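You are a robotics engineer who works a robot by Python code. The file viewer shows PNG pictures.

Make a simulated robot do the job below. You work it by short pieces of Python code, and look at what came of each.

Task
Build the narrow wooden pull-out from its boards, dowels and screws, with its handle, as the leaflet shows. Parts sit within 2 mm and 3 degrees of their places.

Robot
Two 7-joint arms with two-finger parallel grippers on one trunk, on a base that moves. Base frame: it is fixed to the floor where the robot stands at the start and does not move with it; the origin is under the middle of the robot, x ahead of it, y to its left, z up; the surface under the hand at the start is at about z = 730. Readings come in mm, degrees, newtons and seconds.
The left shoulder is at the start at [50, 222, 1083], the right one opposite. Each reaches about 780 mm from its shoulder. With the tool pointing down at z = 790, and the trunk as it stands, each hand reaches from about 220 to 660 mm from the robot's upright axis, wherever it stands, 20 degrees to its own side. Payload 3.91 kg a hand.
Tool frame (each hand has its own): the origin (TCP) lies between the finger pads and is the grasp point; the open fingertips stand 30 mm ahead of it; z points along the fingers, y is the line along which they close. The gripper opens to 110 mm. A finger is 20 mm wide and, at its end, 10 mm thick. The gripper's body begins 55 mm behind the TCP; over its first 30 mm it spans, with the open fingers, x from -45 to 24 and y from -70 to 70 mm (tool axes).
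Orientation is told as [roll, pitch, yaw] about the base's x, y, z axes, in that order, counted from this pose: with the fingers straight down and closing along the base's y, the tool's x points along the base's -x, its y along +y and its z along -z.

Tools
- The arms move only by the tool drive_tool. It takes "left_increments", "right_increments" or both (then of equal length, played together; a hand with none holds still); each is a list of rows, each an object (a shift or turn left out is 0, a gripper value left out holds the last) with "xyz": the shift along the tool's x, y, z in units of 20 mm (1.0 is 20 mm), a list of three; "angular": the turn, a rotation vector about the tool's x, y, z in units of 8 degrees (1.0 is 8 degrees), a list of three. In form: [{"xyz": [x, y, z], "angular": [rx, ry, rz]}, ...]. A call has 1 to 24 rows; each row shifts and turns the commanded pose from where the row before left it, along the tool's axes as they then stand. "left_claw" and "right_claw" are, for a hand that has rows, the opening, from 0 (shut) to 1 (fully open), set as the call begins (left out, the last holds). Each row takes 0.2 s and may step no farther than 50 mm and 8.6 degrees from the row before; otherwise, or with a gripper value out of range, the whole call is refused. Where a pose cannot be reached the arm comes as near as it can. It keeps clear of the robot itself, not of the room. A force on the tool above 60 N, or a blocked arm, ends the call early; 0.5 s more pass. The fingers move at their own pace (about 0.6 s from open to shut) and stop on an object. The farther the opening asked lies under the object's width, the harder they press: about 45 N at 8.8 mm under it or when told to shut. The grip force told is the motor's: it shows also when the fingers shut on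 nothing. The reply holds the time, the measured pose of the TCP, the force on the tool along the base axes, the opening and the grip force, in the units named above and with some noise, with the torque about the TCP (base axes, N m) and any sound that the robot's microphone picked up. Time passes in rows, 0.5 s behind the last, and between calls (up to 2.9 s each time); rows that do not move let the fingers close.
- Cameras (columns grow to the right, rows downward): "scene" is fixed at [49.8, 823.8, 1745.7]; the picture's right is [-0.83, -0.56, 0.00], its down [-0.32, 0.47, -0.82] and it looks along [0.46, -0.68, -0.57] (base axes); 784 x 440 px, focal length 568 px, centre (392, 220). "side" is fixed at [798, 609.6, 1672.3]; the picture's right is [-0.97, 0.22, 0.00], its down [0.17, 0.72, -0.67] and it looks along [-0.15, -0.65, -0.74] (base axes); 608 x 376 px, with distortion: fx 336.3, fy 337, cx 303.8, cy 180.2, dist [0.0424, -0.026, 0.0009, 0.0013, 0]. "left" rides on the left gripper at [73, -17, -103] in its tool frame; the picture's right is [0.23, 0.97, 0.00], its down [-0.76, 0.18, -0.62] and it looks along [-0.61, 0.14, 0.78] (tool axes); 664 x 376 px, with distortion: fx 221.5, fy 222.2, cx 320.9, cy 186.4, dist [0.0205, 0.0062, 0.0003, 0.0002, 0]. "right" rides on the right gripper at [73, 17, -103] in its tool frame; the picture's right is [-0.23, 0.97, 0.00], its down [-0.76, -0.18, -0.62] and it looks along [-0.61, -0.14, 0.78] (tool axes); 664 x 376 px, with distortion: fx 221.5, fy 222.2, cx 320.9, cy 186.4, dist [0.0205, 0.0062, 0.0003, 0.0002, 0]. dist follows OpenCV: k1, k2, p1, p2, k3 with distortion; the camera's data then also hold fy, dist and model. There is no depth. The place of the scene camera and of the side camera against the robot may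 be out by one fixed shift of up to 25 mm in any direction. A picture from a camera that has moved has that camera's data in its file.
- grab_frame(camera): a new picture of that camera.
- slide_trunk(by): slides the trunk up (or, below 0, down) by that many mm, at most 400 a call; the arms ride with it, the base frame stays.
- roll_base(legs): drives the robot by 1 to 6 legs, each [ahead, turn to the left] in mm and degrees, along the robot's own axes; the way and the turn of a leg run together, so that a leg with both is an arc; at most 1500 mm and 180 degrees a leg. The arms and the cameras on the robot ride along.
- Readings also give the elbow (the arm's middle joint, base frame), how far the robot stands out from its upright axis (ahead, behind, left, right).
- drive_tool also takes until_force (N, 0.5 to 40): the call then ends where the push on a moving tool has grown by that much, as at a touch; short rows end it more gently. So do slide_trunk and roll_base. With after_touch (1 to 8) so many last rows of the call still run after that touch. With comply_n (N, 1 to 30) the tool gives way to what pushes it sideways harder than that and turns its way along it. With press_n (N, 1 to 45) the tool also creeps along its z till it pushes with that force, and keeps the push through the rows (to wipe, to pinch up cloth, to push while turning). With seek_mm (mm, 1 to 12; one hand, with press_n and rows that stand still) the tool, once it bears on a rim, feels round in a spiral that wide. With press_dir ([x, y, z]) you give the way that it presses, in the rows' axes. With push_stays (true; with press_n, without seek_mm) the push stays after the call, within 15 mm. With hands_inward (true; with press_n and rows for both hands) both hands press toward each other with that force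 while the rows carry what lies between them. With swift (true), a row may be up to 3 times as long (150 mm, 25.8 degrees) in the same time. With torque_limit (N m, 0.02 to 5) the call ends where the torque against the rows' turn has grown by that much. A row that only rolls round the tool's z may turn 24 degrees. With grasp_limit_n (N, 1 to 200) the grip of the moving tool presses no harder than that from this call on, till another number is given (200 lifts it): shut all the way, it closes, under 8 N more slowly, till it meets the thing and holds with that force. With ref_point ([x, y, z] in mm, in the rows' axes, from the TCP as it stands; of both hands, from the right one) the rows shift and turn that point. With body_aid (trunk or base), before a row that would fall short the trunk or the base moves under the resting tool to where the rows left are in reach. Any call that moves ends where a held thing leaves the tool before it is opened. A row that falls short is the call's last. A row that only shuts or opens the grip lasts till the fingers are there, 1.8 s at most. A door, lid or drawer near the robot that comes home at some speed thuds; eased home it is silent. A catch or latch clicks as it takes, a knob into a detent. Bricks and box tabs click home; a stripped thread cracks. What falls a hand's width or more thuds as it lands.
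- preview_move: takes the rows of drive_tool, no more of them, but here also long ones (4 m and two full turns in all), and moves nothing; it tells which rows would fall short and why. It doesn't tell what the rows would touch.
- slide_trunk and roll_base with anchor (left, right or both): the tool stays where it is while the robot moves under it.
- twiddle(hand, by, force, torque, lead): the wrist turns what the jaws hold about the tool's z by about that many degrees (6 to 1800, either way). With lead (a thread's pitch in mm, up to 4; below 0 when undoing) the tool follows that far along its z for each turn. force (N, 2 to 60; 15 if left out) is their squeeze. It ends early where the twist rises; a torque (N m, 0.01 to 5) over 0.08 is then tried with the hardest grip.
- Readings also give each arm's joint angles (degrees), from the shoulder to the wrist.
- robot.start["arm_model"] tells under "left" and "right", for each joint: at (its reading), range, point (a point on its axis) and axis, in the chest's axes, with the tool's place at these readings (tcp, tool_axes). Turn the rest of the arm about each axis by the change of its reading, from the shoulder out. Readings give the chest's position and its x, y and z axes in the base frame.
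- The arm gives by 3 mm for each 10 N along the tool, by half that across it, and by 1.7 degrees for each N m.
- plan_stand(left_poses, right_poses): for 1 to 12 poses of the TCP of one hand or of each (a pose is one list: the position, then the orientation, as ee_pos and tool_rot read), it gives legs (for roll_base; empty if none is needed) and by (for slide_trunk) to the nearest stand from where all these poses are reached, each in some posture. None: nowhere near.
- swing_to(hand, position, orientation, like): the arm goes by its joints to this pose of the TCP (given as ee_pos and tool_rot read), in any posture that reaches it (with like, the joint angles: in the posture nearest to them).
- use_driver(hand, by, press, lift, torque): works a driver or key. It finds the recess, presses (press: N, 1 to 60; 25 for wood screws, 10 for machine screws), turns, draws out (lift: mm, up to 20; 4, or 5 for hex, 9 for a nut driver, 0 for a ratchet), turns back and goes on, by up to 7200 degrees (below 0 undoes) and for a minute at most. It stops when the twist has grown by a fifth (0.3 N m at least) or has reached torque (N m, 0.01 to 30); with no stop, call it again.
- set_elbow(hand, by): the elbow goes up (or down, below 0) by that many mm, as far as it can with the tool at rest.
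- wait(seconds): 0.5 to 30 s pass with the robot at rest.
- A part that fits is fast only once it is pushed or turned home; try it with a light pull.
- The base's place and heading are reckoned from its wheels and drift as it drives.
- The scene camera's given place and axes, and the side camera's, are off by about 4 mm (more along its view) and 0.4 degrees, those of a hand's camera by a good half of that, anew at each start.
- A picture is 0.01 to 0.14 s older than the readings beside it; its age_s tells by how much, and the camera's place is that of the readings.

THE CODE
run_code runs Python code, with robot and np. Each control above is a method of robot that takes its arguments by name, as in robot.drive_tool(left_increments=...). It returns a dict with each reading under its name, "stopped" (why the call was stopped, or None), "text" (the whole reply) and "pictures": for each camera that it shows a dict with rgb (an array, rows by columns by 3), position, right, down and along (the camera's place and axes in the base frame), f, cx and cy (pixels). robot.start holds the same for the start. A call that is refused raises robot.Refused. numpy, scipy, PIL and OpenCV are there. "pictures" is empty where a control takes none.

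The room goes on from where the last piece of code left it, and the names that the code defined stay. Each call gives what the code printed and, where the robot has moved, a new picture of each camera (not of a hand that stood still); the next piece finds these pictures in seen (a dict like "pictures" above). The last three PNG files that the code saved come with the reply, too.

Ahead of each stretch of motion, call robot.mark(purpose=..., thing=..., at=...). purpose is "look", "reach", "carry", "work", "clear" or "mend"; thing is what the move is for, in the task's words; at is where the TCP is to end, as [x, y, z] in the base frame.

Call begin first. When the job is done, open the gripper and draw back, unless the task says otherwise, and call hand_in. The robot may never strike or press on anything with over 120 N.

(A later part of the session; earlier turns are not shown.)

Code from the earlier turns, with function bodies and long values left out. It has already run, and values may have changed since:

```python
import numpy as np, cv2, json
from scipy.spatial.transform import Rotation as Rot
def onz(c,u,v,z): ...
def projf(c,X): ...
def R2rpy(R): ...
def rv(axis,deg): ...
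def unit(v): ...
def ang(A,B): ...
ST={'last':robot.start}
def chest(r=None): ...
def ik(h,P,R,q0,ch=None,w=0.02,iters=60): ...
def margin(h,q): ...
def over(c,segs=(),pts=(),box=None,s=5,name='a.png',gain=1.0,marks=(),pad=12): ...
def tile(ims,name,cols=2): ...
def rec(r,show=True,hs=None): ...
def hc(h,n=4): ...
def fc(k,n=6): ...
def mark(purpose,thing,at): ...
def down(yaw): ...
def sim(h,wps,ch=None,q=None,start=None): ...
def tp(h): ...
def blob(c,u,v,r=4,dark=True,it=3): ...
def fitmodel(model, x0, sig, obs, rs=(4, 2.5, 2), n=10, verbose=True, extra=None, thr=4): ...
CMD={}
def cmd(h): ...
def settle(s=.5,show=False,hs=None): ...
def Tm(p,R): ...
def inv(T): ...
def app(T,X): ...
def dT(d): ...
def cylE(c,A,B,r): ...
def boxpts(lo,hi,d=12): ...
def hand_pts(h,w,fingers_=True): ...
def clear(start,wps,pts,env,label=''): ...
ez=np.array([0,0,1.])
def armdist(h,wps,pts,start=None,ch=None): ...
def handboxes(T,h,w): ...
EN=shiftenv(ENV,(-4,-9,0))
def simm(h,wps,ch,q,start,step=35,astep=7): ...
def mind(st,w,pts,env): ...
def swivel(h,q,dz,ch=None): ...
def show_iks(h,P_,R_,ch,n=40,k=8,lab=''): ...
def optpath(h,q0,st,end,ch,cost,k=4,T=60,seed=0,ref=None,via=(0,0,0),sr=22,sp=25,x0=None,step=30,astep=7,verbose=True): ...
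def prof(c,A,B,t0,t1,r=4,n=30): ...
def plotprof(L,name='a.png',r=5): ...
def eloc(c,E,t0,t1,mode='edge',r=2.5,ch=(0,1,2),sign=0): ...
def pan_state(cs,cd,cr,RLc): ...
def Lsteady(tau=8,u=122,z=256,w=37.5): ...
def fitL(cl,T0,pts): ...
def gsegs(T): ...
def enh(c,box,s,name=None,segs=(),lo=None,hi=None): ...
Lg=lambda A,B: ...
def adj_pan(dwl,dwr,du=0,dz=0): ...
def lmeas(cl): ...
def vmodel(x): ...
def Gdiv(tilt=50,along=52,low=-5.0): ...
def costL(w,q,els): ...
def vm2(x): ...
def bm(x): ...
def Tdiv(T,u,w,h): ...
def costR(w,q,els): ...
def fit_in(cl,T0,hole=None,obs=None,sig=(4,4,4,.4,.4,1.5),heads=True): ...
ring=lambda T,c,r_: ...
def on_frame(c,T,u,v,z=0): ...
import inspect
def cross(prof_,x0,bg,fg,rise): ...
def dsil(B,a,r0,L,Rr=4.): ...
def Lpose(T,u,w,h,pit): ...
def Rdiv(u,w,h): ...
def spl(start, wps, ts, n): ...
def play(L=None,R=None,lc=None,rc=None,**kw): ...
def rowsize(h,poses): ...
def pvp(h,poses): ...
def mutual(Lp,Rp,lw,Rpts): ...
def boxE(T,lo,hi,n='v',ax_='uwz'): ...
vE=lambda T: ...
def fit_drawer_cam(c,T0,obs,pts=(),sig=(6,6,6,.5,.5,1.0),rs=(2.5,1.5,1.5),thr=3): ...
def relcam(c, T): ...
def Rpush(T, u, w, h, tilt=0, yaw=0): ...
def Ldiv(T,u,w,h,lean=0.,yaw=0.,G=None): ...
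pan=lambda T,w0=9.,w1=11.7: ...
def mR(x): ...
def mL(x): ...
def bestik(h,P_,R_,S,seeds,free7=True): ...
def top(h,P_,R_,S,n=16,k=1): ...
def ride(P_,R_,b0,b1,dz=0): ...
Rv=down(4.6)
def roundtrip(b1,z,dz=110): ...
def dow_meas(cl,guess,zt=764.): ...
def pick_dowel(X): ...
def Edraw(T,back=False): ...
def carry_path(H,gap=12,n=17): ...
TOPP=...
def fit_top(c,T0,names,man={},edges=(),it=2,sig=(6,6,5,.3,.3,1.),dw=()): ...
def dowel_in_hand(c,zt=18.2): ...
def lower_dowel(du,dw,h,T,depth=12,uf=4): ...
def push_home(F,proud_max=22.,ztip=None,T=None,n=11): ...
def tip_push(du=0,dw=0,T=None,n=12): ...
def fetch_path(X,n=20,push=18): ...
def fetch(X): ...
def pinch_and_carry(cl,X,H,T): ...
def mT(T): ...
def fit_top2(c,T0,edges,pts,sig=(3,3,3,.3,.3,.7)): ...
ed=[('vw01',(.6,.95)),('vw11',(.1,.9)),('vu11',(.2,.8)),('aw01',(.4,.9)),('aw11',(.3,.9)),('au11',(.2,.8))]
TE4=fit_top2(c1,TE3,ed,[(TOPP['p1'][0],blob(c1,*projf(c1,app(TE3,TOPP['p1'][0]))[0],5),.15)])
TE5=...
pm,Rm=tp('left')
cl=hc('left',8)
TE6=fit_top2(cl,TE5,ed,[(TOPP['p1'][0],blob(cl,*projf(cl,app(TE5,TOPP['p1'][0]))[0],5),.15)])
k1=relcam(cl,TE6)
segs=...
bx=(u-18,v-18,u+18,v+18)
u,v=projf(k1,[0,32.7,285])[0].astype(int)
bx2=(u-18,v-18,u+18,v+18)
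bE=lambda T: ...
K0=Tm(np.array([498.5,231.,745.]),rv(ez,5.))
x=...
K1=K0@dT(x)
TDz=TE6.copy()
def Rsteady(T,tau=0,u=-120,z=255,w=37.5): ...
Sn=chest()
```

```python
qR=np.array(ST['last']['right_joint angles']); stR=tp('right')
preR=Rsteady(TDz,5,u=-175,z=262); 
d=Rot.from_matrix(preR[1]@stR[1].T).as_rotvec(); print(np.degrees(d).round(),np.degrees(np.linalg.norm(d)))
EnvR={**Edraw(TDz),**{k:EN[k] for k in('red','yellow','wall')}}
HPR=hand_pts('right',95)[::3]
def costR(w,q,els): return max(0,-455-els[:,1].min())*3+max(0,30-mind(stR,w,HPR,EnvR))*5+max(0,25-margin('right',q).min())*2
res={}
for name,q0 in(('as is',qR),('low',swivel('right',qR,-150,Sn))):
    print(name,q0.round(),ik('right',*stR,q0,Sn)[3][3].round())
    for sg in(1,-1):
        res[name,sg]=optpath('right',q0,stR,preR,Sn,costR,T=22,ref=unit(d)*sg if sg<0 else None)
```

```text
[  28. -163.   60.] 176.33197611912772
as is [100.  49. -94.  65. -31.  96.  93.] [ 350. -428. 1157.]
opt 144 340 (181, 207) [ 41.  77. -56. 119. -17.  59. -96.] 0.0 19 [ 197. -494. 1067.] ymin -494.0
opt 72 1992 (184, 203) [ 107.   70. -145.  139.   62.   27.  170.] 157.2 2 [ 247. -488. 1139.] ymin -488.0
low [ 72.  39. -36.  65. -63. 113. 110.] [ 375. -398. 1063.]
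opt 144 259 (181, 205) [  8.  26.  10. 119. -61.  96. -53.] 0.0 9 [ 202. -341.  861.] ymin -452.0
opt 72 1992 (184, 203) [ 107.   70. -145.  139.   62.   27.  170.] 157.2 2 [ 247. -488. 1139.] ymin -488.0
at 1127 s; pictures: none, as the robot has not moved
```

```python
for dz in(-50,-70):
    q0=swivel('right',qR,dz,Sn); print(dz,q0.round(),ik('right',*stR,q0,Sn)[3][3].round())
    res[dz]=optpath('right',q0,stR,preR,Sn,costR,T=30,x0=res['low',1]['x'])
qL=np.array(ST['last']['left_joint angles']); stL=tp('left')
Bc=np.array([496,270.,745]); Rb=down(-175.)
Lw=[(np.array([445,175,1085.]),down(-25)),(np.array([480,245,1000.]),down(-85)),(np.array([494,268,890.]),down(-145)),(Bc+[0,0,70],Rb)]
q,e,mm,els=simm('left',Lw,Sn,qL,stL); print(q.round(),e,mm,els[-1].round())
q,e,mm,els=simm('left',[(Bc+[0,0,17.5],Rb)],Sn,q,Lw[-1]); print(q.round(),e,mm,els[-1].round())
top_=app(TDz,[0,37.5,295]); Rp_=down(94.7-180)
Lw2=[(Bc+[5,0,110],Rb),(Bc+[15,-10,260],down(-165)),(np.array([490,200,1100.]),down(-140)),(top_+[35,70,65],down(-105)),(top_+[0,0,40],Rp_),(top_+[0,0,17.5],Rp_)]
q,e,mm,els=simm('left',Lw2,Sn,q,(Bc+[0,0,17.5],Rb)); print(q.round(),e,mm,els[-1].round())
```

```text
-50 [ 83.  46. -63.  65. -47. 103. 102.] [ 360. -422. 1106.]
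opt 192 226 (182, 221) [  7.  54.  -7. 119. -43.  73. -70.] 0.0 16 [ 180. -445.  947.] ymin -455.0
-70 [ 78.  44. -52.  65. -54. 107. 106.] [ 365. -414. 1088.]
opt 168 224 (180, 221) [  6.  38.   3. 119. -54.  85. -59.] 0.0 16 [ 188. -391.  892.] ymin -453.0
[  89.   66. -114.  119.   77.  -69. -115.] 0.0005629775511289694 16.6682868493629 [ 347.  492. 1113.]
[  83.   62. -117.  114.   72.  -62. -113.] 0.00412070894204227 26.94252577376446 [ 360.  482. 1094.]
[ 129.   19. -101.  117.  125.  -77.   10.] 0.007291916203824726 13.767093473022257 [ 420.  300. 1301.]
at 1127 s; pictures: none, as the robot has not moved
```

```python
def even(start,wps,n,step=45,astep=8.):
    # resample a waypoint path into n rows of equal effort, smoothed through the waypoints
    from scipy.interpolate import PchipInterpolator as Pc
    from scipy.spatial.transform import RotationSpline
    W=[start]+list(wps); L=np.r_[0,np.cumsum([max(np.linalg.norm(b[0]-a[0])/step,ang(a[1],b[1])/astep,1e-3) for a,b in zip(W,W[1:])])]
    pc=Pc(L,np.array([w[0] for w in W],float)); rs=Slerp(L,Rot.from_matrix([w[1] for w in W]))
    s=np.linspace(0,L[-1],400); P=pc(s); Rm_=rs(s); eff=np.r_[0,np.cumsum(np.maximum(np.linalg.norm(np.diff(P,axis=0),axis=1)/step,np.degrees((Rm_[:-1].inv()*Rm_[1:]).magnitude())/astep))]
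    si=np.interp(np.arange(1,n+1)/n*eff[-1],eff,s); si[-1]=L[-1]
    return [(pc(v),rs(v).as_matrix()) for v in si]
from scipy.spatial.transform import Slerp
mark('reach','side 2 (to steady the pull-out)',Rsteady(TDz)[0])
r=rec(robot.set_elbow(hand='right',by=-52),True,['right']); CMD.clear()
Rp=even(cmd('right'),res[-50]['w'],23); Lp=even(cmd('left'),Lw,23)
print(rowsize('right',Rp),rowsize('left',Lp),pvp('right',Rp),pvp('left',Lp))
sim('right',Rp); clear(cmd('right'),Rp,hand_pts('right',100),EnvR); clear(cmd('left'),Lp,hand_pts('left',102),{**Edraw(TDz),'frame':EN['frame'],'dow':(TDz,(98,25,280),(107,33,290))})
```

```text
t=1128.6 stopped=None
  R p=[ 594.6 -239.7 1081.6] rpy=[ -0.4 -55.  105. ] F=[-1.0, -0.8, 0.2] T=[0.01, -0.03, 0.0] w=2.6 g=0.1 q=[84, 46, -64, 64, -47, 103, 102] el=[359, -421, 1106]
  | stops so far: 2, the hardest at 65 N
(np.float64(16.9), np.float64(7.9)) (np.float64(21.0), np.float64(7.8)) every row is in reach every row is in reach
  sim right q [  7.  54.  -8. 119. -43.  73. -70.] err 0.0 minmargin 14 elbow [ 181. -447.  949.] y -455.0 -426.0 zmin 949.0
  clear  {'side2': (36, [431, -157, 1007]), 'panel': (48, [426, -158, 1007])}
  clear  {'side1': (23, [455, 195, 1073]), 'panel': (22, [450, 184, 1081]), 'div': (57, [418, 128, 1093]), 'frame': (20, [496, 270, 822]), 'dow': (18, [450, 184, 1081])}
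at 1129 s; pictures: scene, side
```

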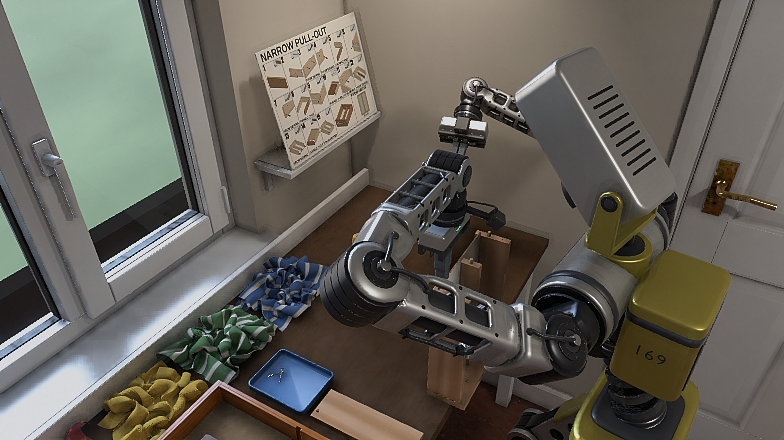

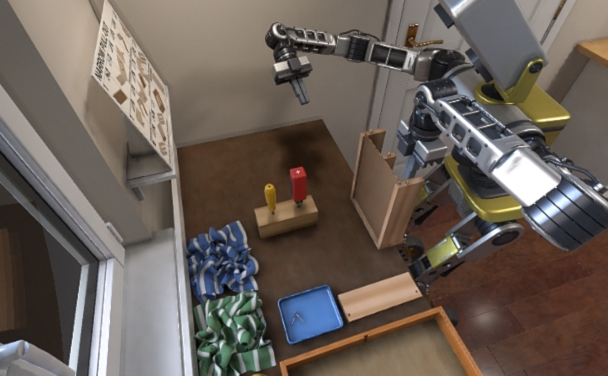

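```python
mark('reach','back board',Bc+[0,0,17.5])
Lp.append(Lp[-1]); Rp.append(Rp[-1])
r=play(Lp,Rp,lc=0.86,rc=0.88)
cl=hc('left',8); cr=hc('right',8)
over(cl,box=(0,0,664,376),s=2,name='a.png'); over(cr,box=(0,0,664,376),s=2,name='b.png');
```

```text
t=1134.4 stopped=None
  L p=[496.7 269.  815.3] rpy=[  -0.1   -0.4 -175. ] F=[0.2, 0.1, -0.2] T=[0.02, -0.05, -0.01] w=94.9 g=0.1 q=[90, 65, -114, 119, 78, -69, -115] el=[349, 489, 1113]
  R p=[ 425.4 -157.8 1006.2] rpy=[  0.1  84.7 -85. ] F=[-0.2, -1.1, 0.3] T=[0.02, -0.03, -0.02] w=97.0 g=0.0 q=[7, 53, -7, 119, -44, 74, -69] el=[183, -441, 945]
  | stops so far: 2, the hardest at 65 N
  err left [-0.7  1.  -0.3] 0.39
  err right [ 0.1 -0.1  0.3] 0.37
at 1134 s; pictures: scene, right, left, side, a.png, b.png
```

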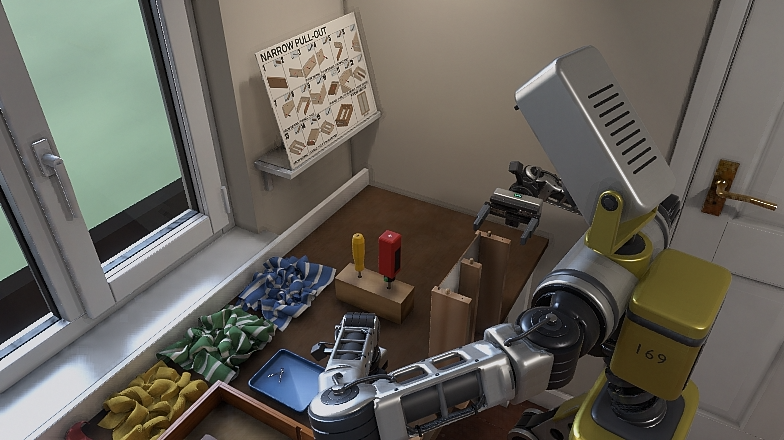

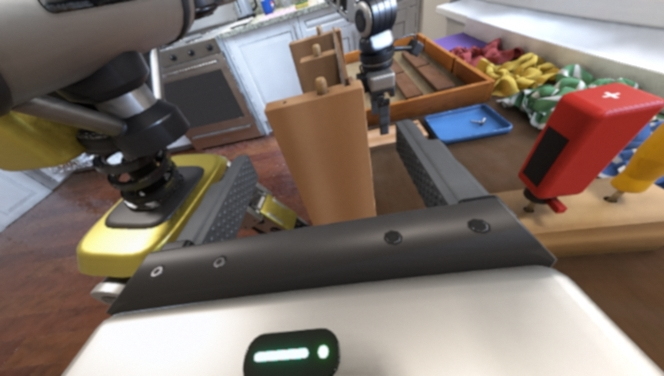

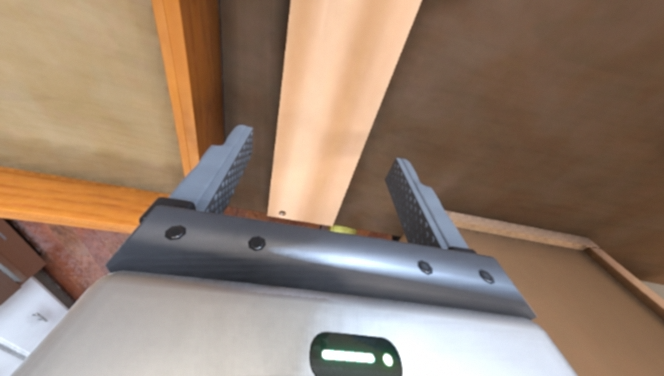

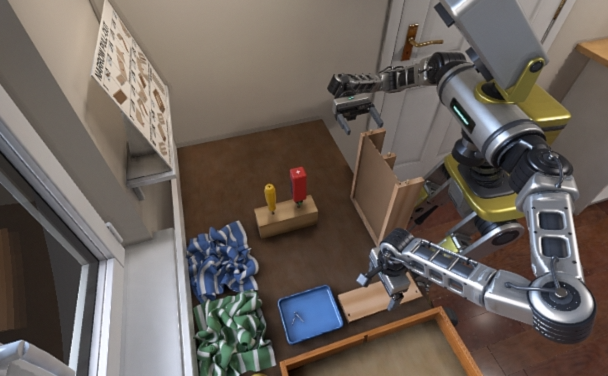

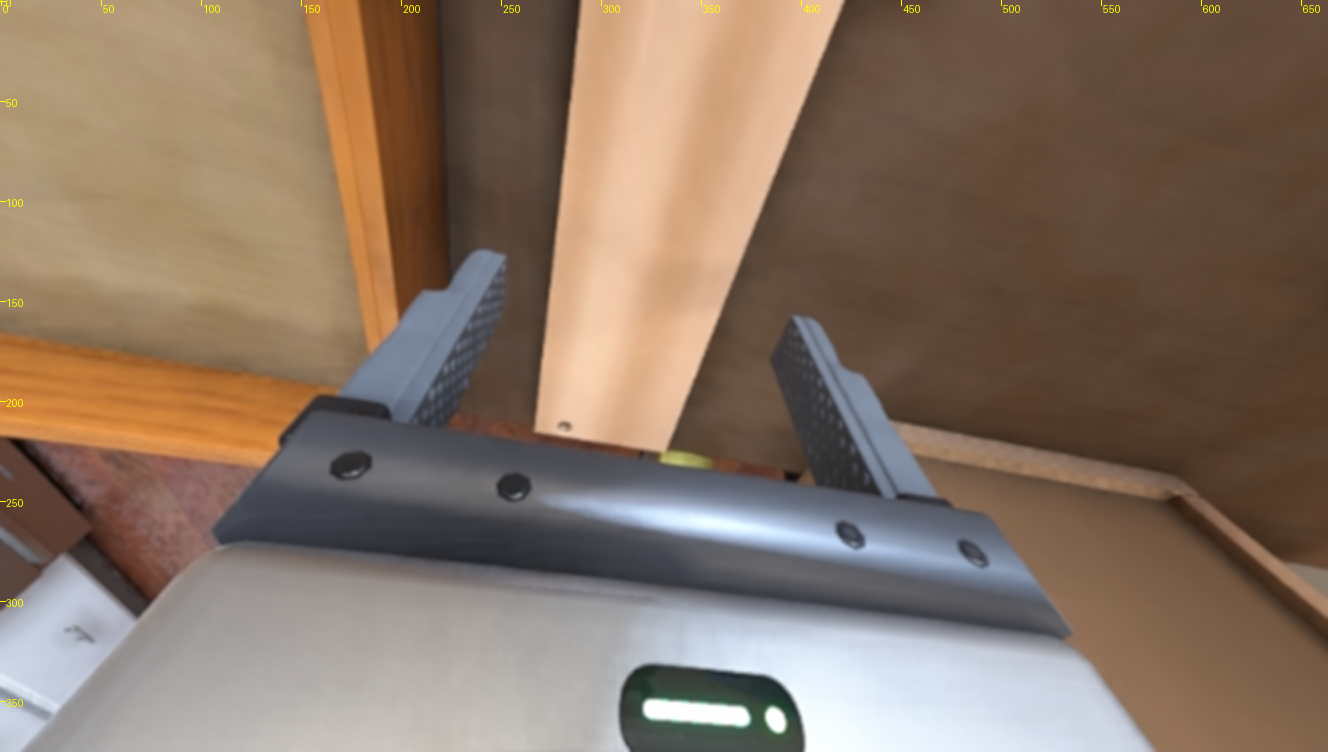

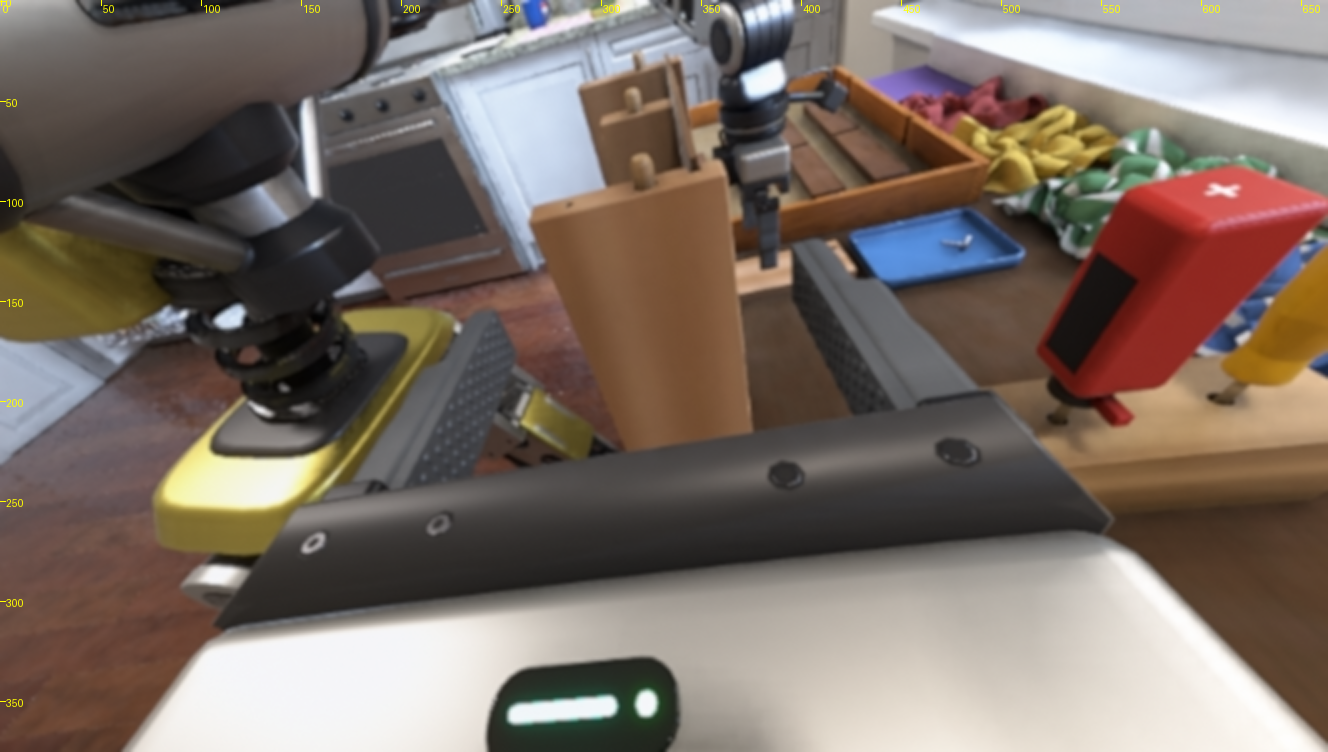

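```python
x=fitmodel(lambda x:bE(K1@dT([0,0,-4,0,0,0])@dT(x)),np.zeros(6),(5,5,2,.15,.15,2),[(cl,'ku01',(.05,.7)),(cl,'ku11',(.05,.7)),(cl,'kw01',(.15,.85))],rs=(6,3,1.5),thr=4)
K2=K1@dT([0,0,-4,0,0,0])@dT(x); print(K2[:3,3].round(1),np.degrees(np.arctan2(K2[1,0],K2[0,0])).round(2),'centre',app(K2,[0,37.5,0]).round(1))
print(on_frame(cl,K2,*blob(cl,281.5,212.5,4)).round(1))
DT=[[-102.5,29.05,290],[0,32.7,290],[102.5,29.05,290]]
def mTd(T,c):
    E=mT(T)
    for i,P_ in enumerate(DT): E['d%d0'%i],E['d%d1'%i]=cylE(c,app(T,np.array(P_)-[0,0,10]),app(T,P_),3.9)
    return E
def fit_R(c,T0,edges,sig=(5,5,4,.3,.3,.7),rs=(4,2.5,1.5),pts=()):
    Tl=T0@dT([-102.5,37,280,0,0,0]); mk=lambda x:Tl@dT(x)@dT([102.5,-37,-280,0,0,0])
    P=np.array([p for p,_,_ in pts],float); U=np.array([u for _,u,_ in pts],float); W=np.array([w for _,_,w in pts])[:,None] if len(pts) else None
    x=fitmodel(lambda x:mTd(mk(x),c),np.zeros(6),sig,[(c,k,t) for k,t in edges],rs=rs,thr=3,extra=(lambda x:((projf(c,app(mk(x),P))-U)/W).ravel()) if len(pts) else None); return mk(x)
segs=[np.array(v) for k,v in mTd(TDz,cr).items() if k[0] not in'kf']
over(cr,segs=segs,box=(250,15,390,150),s=7,name='a.png');
```

```text
fit [-1.36 -0.11  0.25  0.    0.03 -0.06] [('ku01', 10, 0.01, 0.1), ('ku11', 10, -0.01, 0.11), ('kw01', 10, -0.0, 0.08)]
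[496.5 231.8 745.2] 4.92 centre [493.3 269.2 745.2]
[-100.7   58.8   -0. ]
at 1134 s; pictures: a.png
```

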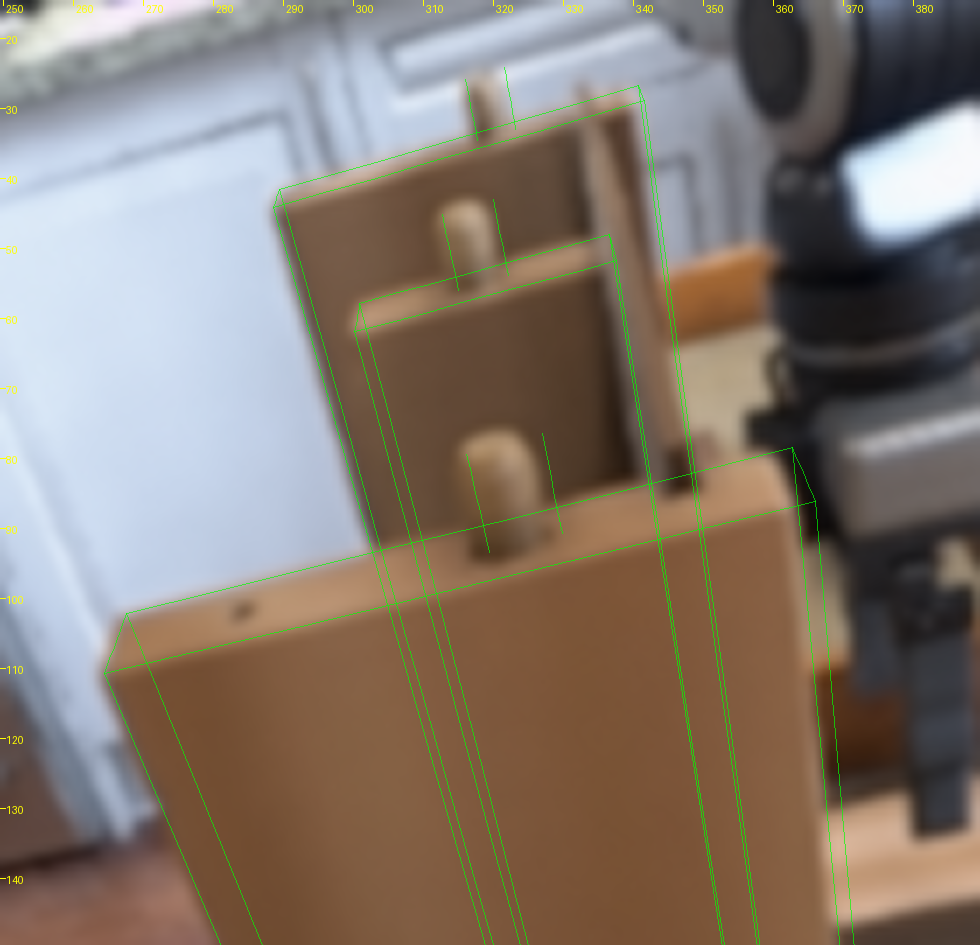

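```python
edR=[('bz01',(.55,.97)),('bz00',(.6,.85)),('bw11',(.6,.95)),('bw01',(.1,.9)),('az01',(.86,.98)),('aw11',(.55,.95)),('vw01',(.1,.9)),('vz01',(.9,.98)),('d00',(.3,.7)),('d01',(.3,.7)),('d10',(.3,.7)),('d11',(.3,.7))]
TR1=fit_R(cr,TDz,edR,rs=(3,2,1.5)); print(app(TR1,[-102.5,37.5,280]).round(1),app(TDz,[-102.5,37.5,280]).round(1),R2rpy(TR1[:3,:3]@down(0)).round(2))
TRz=Tm(np.zeros(3),rv(ez,np.degrees(np.arctan2(TR1[1,0],TR1[0,0])))); TRz[:3,3]=app(TR1,[-102.5,37.5,262])-app(TRz,[-102.5,37.5,262])
gR=Rsteady(TRz,0,u=-119,z=262); gL=(app(K2,[0,37.5,17.3]),down(-175.08))
CMD.clear()
Rp=spl(cmd('right'),[Rsteady(TRz,1,u=-150,z=262),gR],[.45,1],7); Lp=spl(cmd('left'),[(gL[0]+[0,0,22],gL[1]),gL],[.55,1],7); Rp.append(Rp[-1]); Lp.append(Lp[-1])
print(pvp('right',Rp),pvp('left',Lp)); clear(cmd('right'),Rp,hand_pts('right',97),Edraw(TRz)); clear(cmd('left'),Lp,hand_pts('left',95),{'back':(K2,(-110,0,-15),(110,75,0)),'frame':EN['frame']})
print('box wall',onz(cl,196,150,790).round(),onz(cl,221,100,730).round())
```

```text
fit [ 2.58  1.59 -1.02 -0.08  0.49 -0.15] [('bz01', 9, -0.03, 0.11), ('bz00', 10, -0.2, 0.5), ('bw11', 10, 0.21, 0.34), ('bw01', 9, -0.42, 0.2), ('az01', 10, 0.16, 0.05), ('aw11', 10, -0.36, 0.59), ('vw01', 10, 0.61, 0.22), ('vz01', 0), ('d00', 10, 0.1, 0.1), ('d01', 8, 0.08, 0.43), ('d10', 10, -0.01, 0.14), ('d11', 8, -0.27, 0.07)]
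[ 417.8  -83.3 1023.5] [ 419.6  -85.7 1024.5] [-0.08  0.49 94.55]
every row is in reach every row is in reach
  clear  {'side2': (11, [420, -116, 1005]), 'panel': (20, [420, -108, 1005])}
  clear  {'back': (10, [493, 269, 763]), 'frame': (15, [493, 269, 783])}
box wall [477. 349. 790.] [488. 355. 730.]
at 1134 s; pictures: scene, side
```

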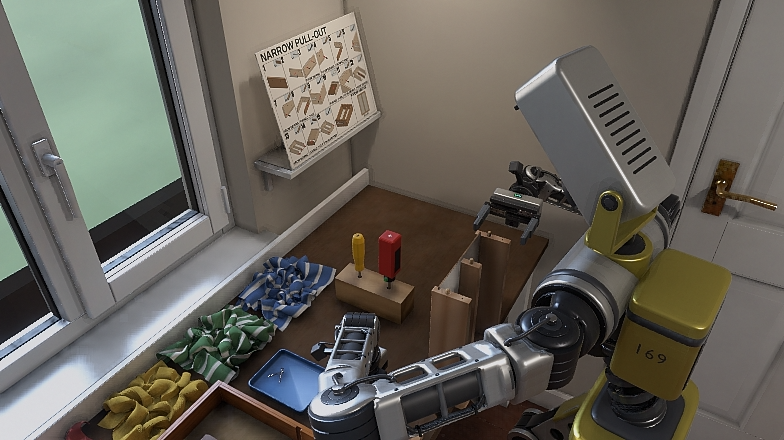

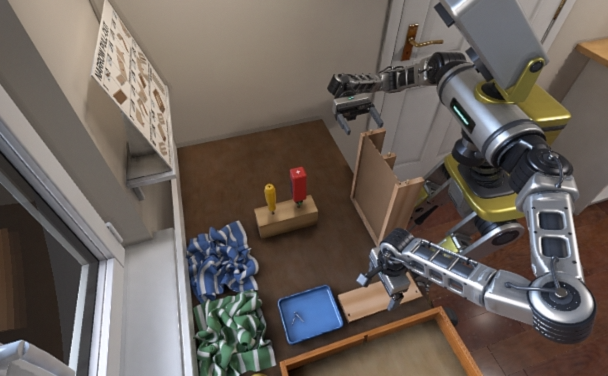

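```python
mark('reach','back board',gL[0])
r=play(Lp,Rp,until_force=8)
cl=hc('left',8); cr=hc('right',8)
x=fitmodel(lambda x:bE(K2@dT(x)),np.zeros(6),(3,3,2,.15,.15,1),[(cl,'ku01',(.55,.75)),(cl,'ku11',(.55,.72)),(cl,'ku01',(.25,.35))],rs=(5,3,1.5),thr=4)
K3=K2@dT(x); print('L tool in back',(inv(K3)@Tm(*cl['tcp'])).round(3))
TR2=fit_R(cr,TRz,edR,rs=(5,3,1.5)); print('R tool in drawer',(inv(TR2)@Tm(*cr['tcp'])).round(3))
segs=[np.array(v) for k,v in mTd(TR2,cr).items() if k[0] not in'kf']
over(cr,segs=segs,box=(210,10,430,230),s=4.5,name='a.png'); over(cl,segs=[np.array(v) for v in bE(K3).values()],box=(0,0,664,376),s=2,name='b.png');
```

```text
t=1137.2 stopped=None
  L p=[492.9 269.5 761.8] rpy=[   0.1    0.1 -175.2] F=[-0.5, -0.9, -0.2] T=[-0.03, -0.01, 0.01] w=94.9 g=0.1 q=[82, 62, -117, 115, 71, -62, -113] el=[358, 484, 1093]
  R p=[ 420.1  -99.4 1005.5] rpy=[141.9  89.9  56.5] F=[0.9, 0.2, 0.1] T=[0.01, 0.01, -0.03] w=97.0 g=0.1 q=[8, 45, -14, 123, -50, 66, -67] el=[190, -416, 918]
  | stops so far: 2, the hardest at 65 N
  err left [ 0.4 -0.3  0.7] 0.2
  err right [-1.  -0.5 -0.1] 0.11
fit [ 0.   -0.16 -0.48 -0.    0.03  0.11] [('ku01', 10, -0.01, 0.07), ('ku11', 10, -0.01, 0.16), ('ku01', 10, 0.02, 0.07)]
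L tool in back [[ 1.   -0.01  0.   -0.31]
 [-0.01 -1.   -0.   37.98]
 [ 0.    0.   -1.   17.06]
 [ 0.    0.    0.    1.  ]]
fit [-0.4  -1.18  0.19 -0.    0.45 -0.13] [('bz01', 4, -0.14, 0.58), ('bz00', 4, -0.37, 0.17), ('bw11', 10, 0.16, 0.13), ('bw01', 10, -0.34, 0.21), ('az01', 10, 0.09, 0.05), ('aw11', 10, -0.47, 0.61), ('vw01', 10, 0.64, 0.18), ('vz01', 0), ('d00', 10, 0.07, 0.14), ('d01', 7, 0.24, 1.01), ('d10', 10, -0.0, 0.14), ('d11', 9, -0.04, 0.58)]
R tool in drawer [[  -0.01    0.      1.   -118.05]
 [   0.     -1.      0.     37.64]
 [   1.      0.      0.01  261.73]
 [   0.      0.      0.      1.  ]]
at 1137 s; pictures: scene, right, left, side, a.png, b.png
```

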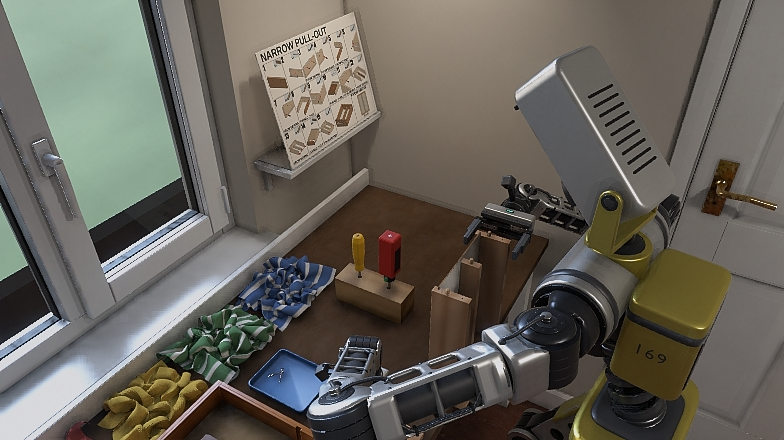

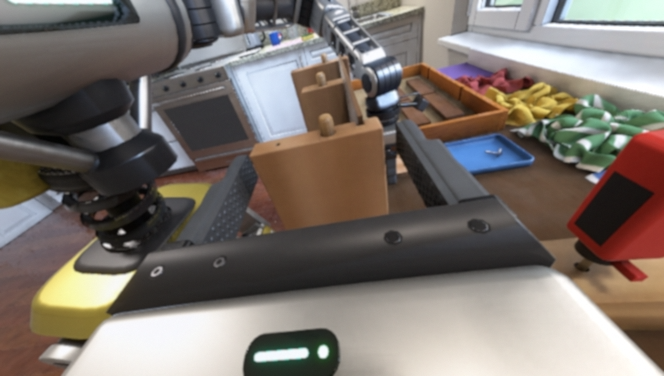

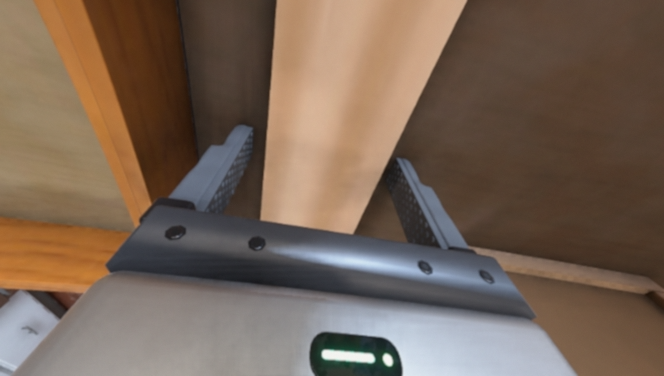

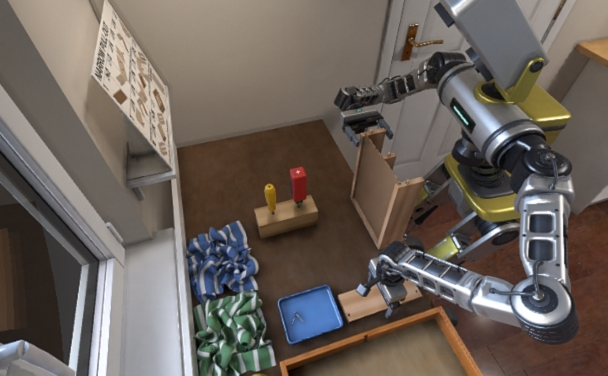

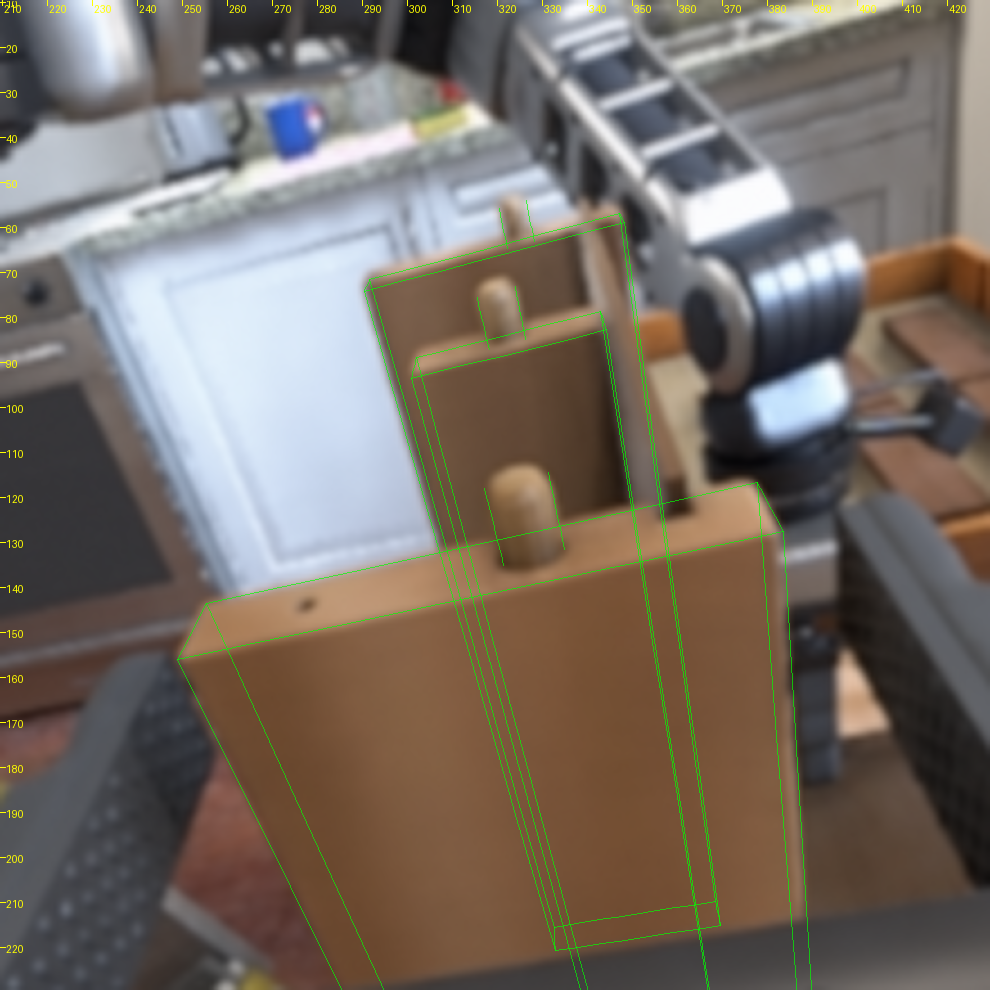

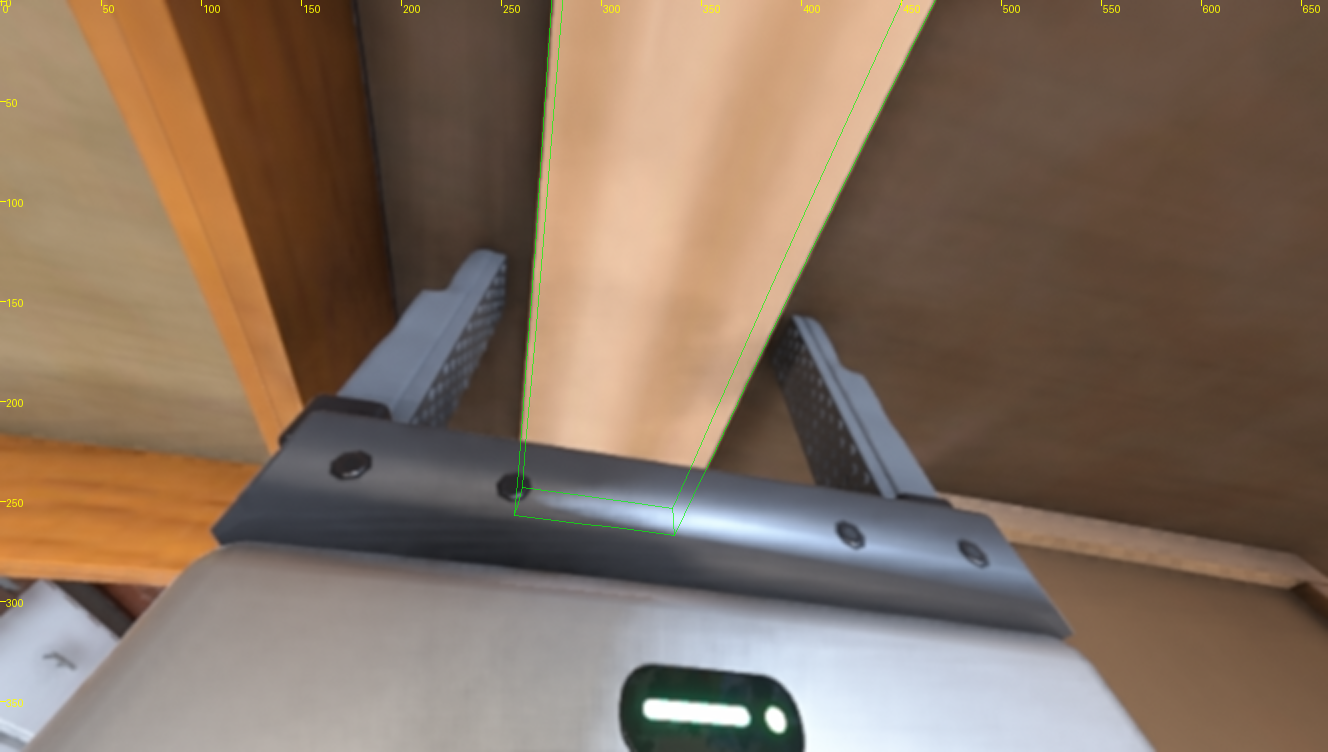

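```python
r=robot.drive_tool(left_increments=[{'xyz':[0,0,0]}],right_increments=[{'xyz':[0,0,0]}],left_claw=0.0,right_claw=0.0); rec(r)
settle(.5,True)
cl=hc('left',6); cr=hc('right',12); cr_ref=cr
x=fitmodel(lambda x:bE(K3@dT(x)),np.zeros(6),(.5,3,2,.15,.15,1),[(cl,'ku01',(.55,.75)),(cl,'ku11',(.55,.72)),(cl,'ku01',(.25,.35))],rs=(4,2,1.5),thr=4)
K4=K3@dT(x); G_K=inv(Tm(*cl['tcp']))@K4; print(G_K.round(3))
enh(cr,(240,40,400,170),7,name='a.png');
```

```text
t=1138.1 stopped=None
  L p=[492.9 269.6 762.1] rpy=[   0.1    0.1 -175.2] F=[-0.4, 0.7, 0.8] T=[-0.04, -0.09, 0.0] w=74.7 g=45.3 q=[82, 62, -117, 115, 71, -62, -113] el=[358, 484, 1093]
  R p=[ 420.1  -99.5 1005.5] rpy=[159.9  89.9  74.5] F=[0.0, -0.5, -0.7] T=[0.03, 0.02, -0.01] w=74.6 g=44.9 q=[8, 45, -14, 123, -50, 66, -67] el=[190, -416, 918]
  | stops so far: 2, the hardest at 65 N
t=1138.7 stopped=None
  L p=[492.9 269.6 762.1] rpy=[   0.1    0.1 -175.2] F=[0.0, 0.2, 0.1] T=[-0.02, 0.05, -0.03] w=74.7 g=45.1 q=[82, 62, -117, 115, 71, -62, -113] el=[358, 484, 1093]
  R p=[ 420.1  -99.5 1005.5] rpy=[161.5  89.9  76.1] F=[1.3, -0.2, -0.1] T=[0.01, 0.0, -0.04] w=74.6 g=44.8 q=[8, 45, -14, 123, -50, 66, -67] el=[190, -416, 918]
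  | stops so far: 2, the hardest at 65 N
fit [ 0.    0.21 -0.12 -0.    0.   -0.01] [('ku01', 10, 0.0, 0.08), ('ku11', 10, -0.0, 0.1), ('ku01', 10, -0.0, 0.06)]
[[ 1.   -0.    0.    0.46]
 [-0.   -1.    0.   37.8 ]
 [ 0.   -0.   -1.   17.51]
 [ 0.    0.    0.    1.  ]]
at 1139 s; pictures: scene, right, left, side, a.png
```

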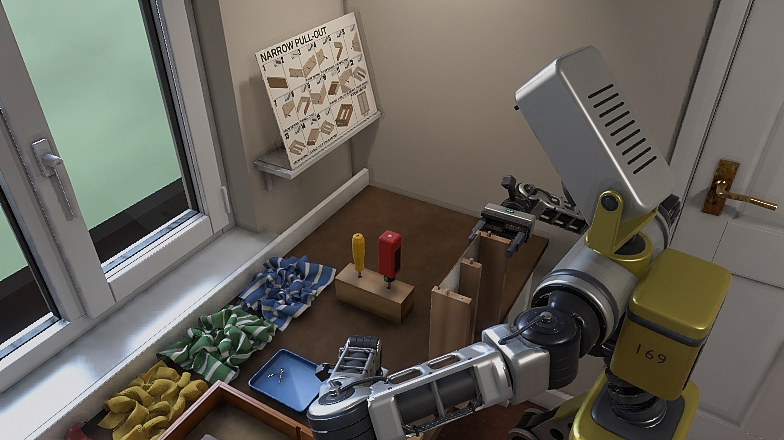

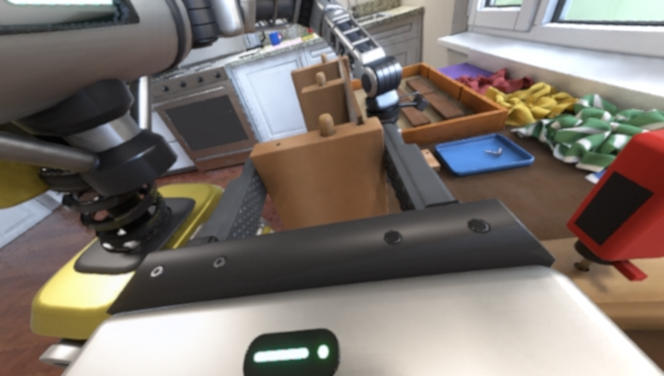

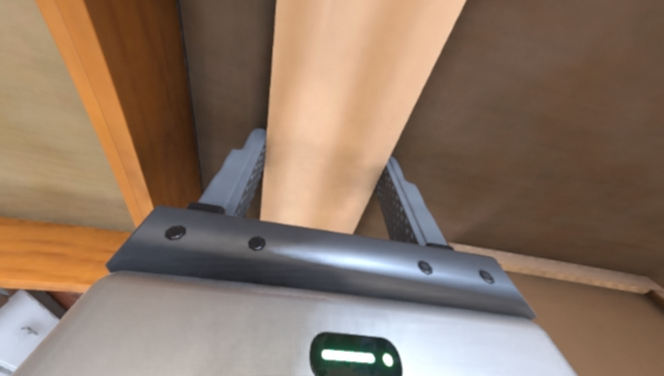

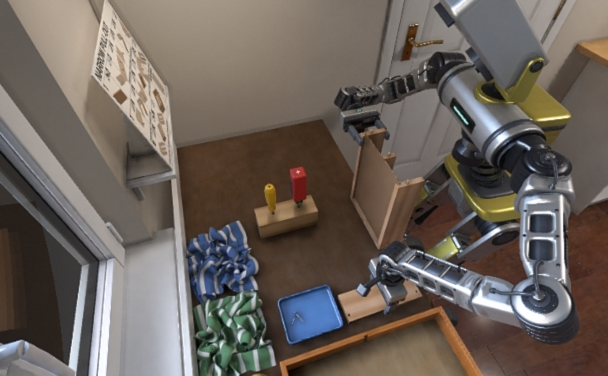

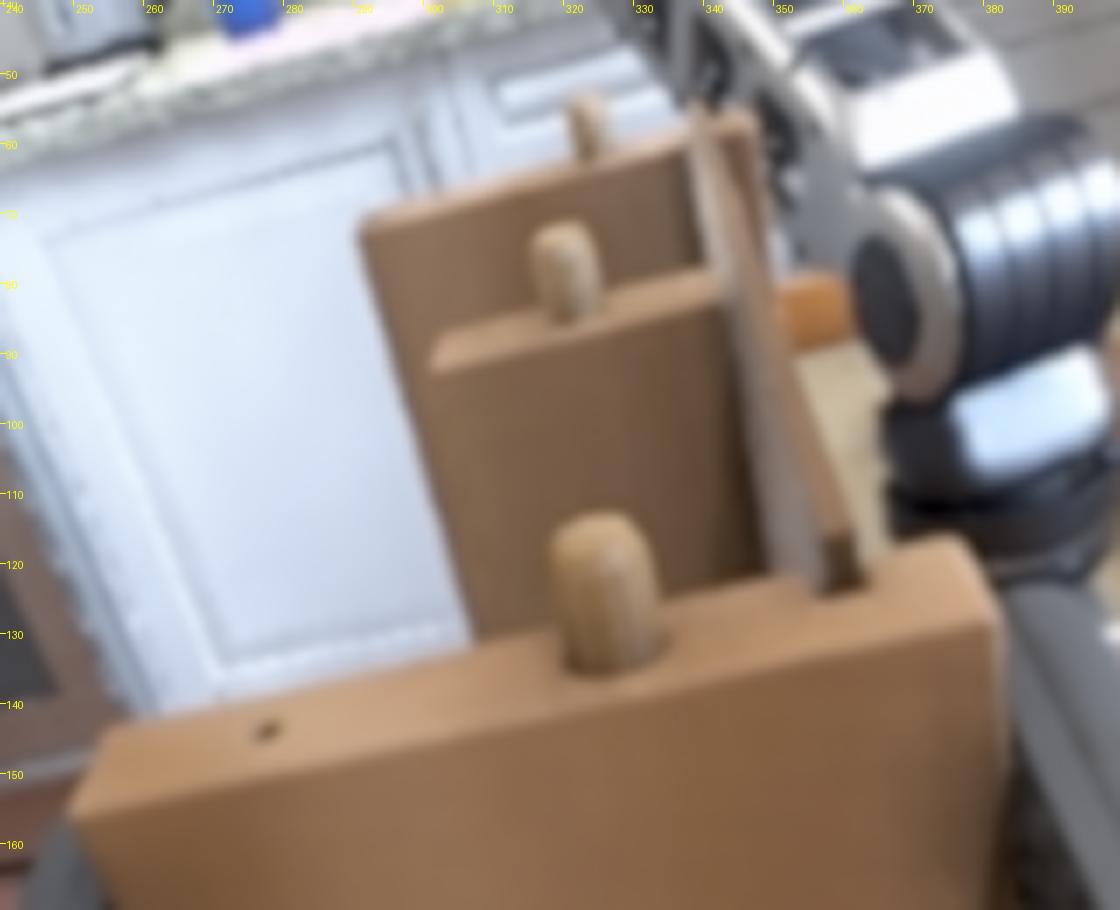

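```python
def Lback(T,u,w,h,yaw=0.,rx=0.,ry=0.):  # h: underside of the back above the front
    X=T@dT([u,37.5+w,h+15,rx,ry,yaw])@dT([0,-37.5,0,0,0,0])@inv(G_K); return X[:3,3],X[:3,:3]
BP=np.vstack([hand_pts('left',75),app(G_K,boxpts((-110,0,-15),(110,75,0),8))])
CMD.pop('left',None); p,R=cmd('left'); hovK=Lback(TDz,0,0,299); print(hovK[0].round(1),R2rpy(hovK[1]).round(1))
w=[(p+[0,0,45],R),(p+[8,-6,130],down(-168)),(np.array([508,245,1010.]),down(-140)),(np.array([490,190,1098.]),down(-118)),(hovK[0]+[30,70,26],down(-97)),(hovK[0]+[4,10,12],hovK[1]),hovK]
Lp=spl((p,R),w,[.12,.27,.5,.68,.83,.93,1],21); Lp.append(Lp[-1])
print(rowsize('left',Lp),pvp('left',Lp)); sim('left',Lp)
Ek={**Edraw(TDz),'dow':(TDz,(-107,25,280),(107,37,290)),'frame':EN['frame'],**handboxes(Tm(*tp('right')),'right',75)}
clear((p,R),Lp,BP,Ek); print(armdist('left',Lp,app(G_K,boxpts((-110,0,-15),(110,75,0),15))))
```

```text
[ 410.9   16.1 1075.9] [  0.1   0.2 -85.5]
(np.float64(40.7), np.float64(6.9)) every row is in reach
  sim left q [127.  20. -96. 116. 125. -82.  10.] err 0.0 minmargin 14 elbow [ 424.  302. 1296.] y 302.0 497.0 zmin 1100.0
  clear  {'side1': (8, [503, 225, 1062]), 'side2': (19, [411, 16, 1076]), 'panel': (13, [411, 16, 1076]), 'div': (19, [411, 16, 1076]), 'dow': (9, [411, 16, 1076]), 'frame': (25, [493, 270, 762]), 'right_fing': (28, [411, 16, 1076])}
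190.44979765248553
at 1139 s; pictures: scene, side
```

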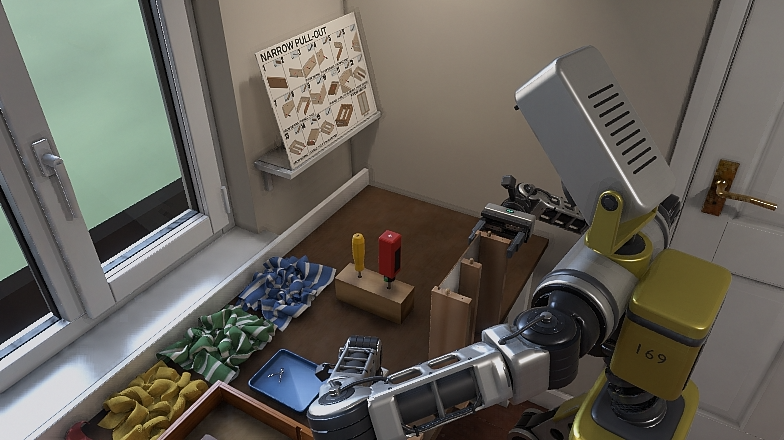

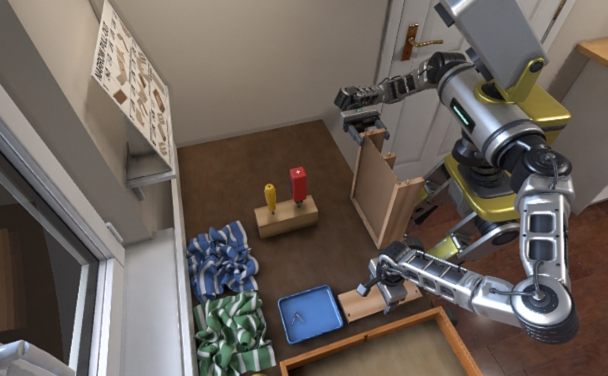

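```python
w=[(p+[0,0,45],R),(p+[10,-2,130],down(-168)),(np.array([522,262,1015.]),down(-145)),(np.array([505,222,1098.]),down(-122)),(hovK[0]+[32,80,26],down(-98)),(hovK[0]+[4,10,12],hovK[1]),hovK]
Lp=spl((p,R),w,[.12,.27,.49,.65,.82,.93,1],22); Lp.append(Lp[-1])
t=pvp('left',Lp); print(rowsize('left',Lp),t); clear((p,R),Lp[:17],BP,Ek)
if t=='every row is in reach' and rowsize('left',Lp)[0]<50 and mind((p,R),Lp[:17],BP,{k:Ek[k] for k in('side1','panel','dow')})>18:
    mark('carry','back board',hovK[0]); r=play(L=Lp); settle(.5,True)
    cl=hc('left',6); cr=hc('right',12); cs=fc('scene',8); cd=fc('side',8)
    enh(cr,(220,0,410,170),6,name='a.png'); over(cl,box=(0,0,664,376),s=2,name='b.png')
```

```text
(np.float64(43.7), np.float64(6.8)) every row is in reach
  clear  {'side1': (31, [516, 246, 1069]), 'panel': (36, [501, 213, 1098]), 'div': (45, [460, 133, 1102]), 'dow': (33, [497, 206, 1099]), 'frame': (25, [493, 270, 762])}
t=1143.5 stopped=None
  L p=[ 409.9   16.9 1075.7] rpy=[  0.4   0.2 -85.6] F=[0.2, -0.9, -1.7] T=[0.03, 0.01, -0.04] w=74.7 g=45.0 q=[129, 19, -97, 116, 125, -81, 10] el=[417, 298, 1299]
  | stops so far: 2, the hardest at 65 N
  err left [ 1.  -0.8  0.2] 0.29
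t=1144.0 stopped=None
  L p=[ 410.1   16.9 1075.6] rpy=[  0.4   0.2 -85.6] F=[0.2, 0.3, -1.4] T=[-0.01, -0.04, -0.04] w=74.7 g=44.8 q=[129, 19, -97, 116, 125, -81, 10] el=[421, 303, 1301]
  R p=[ 420.1  -99.4 1005.6] rpy=[167.1  89.9  81.7] F=[-0.6, 0.5, 0.6] T=[0.01, 0.05, 0.0] w=74.6 g=44.8 q=[8, 45, -14, 123, -50, 66, -67] el=[190, -416, 918]
  | stops so far: 2, the hardest at 65 N
at 1144 s; pictures: scene, right, left, side, a.png, b.png
```

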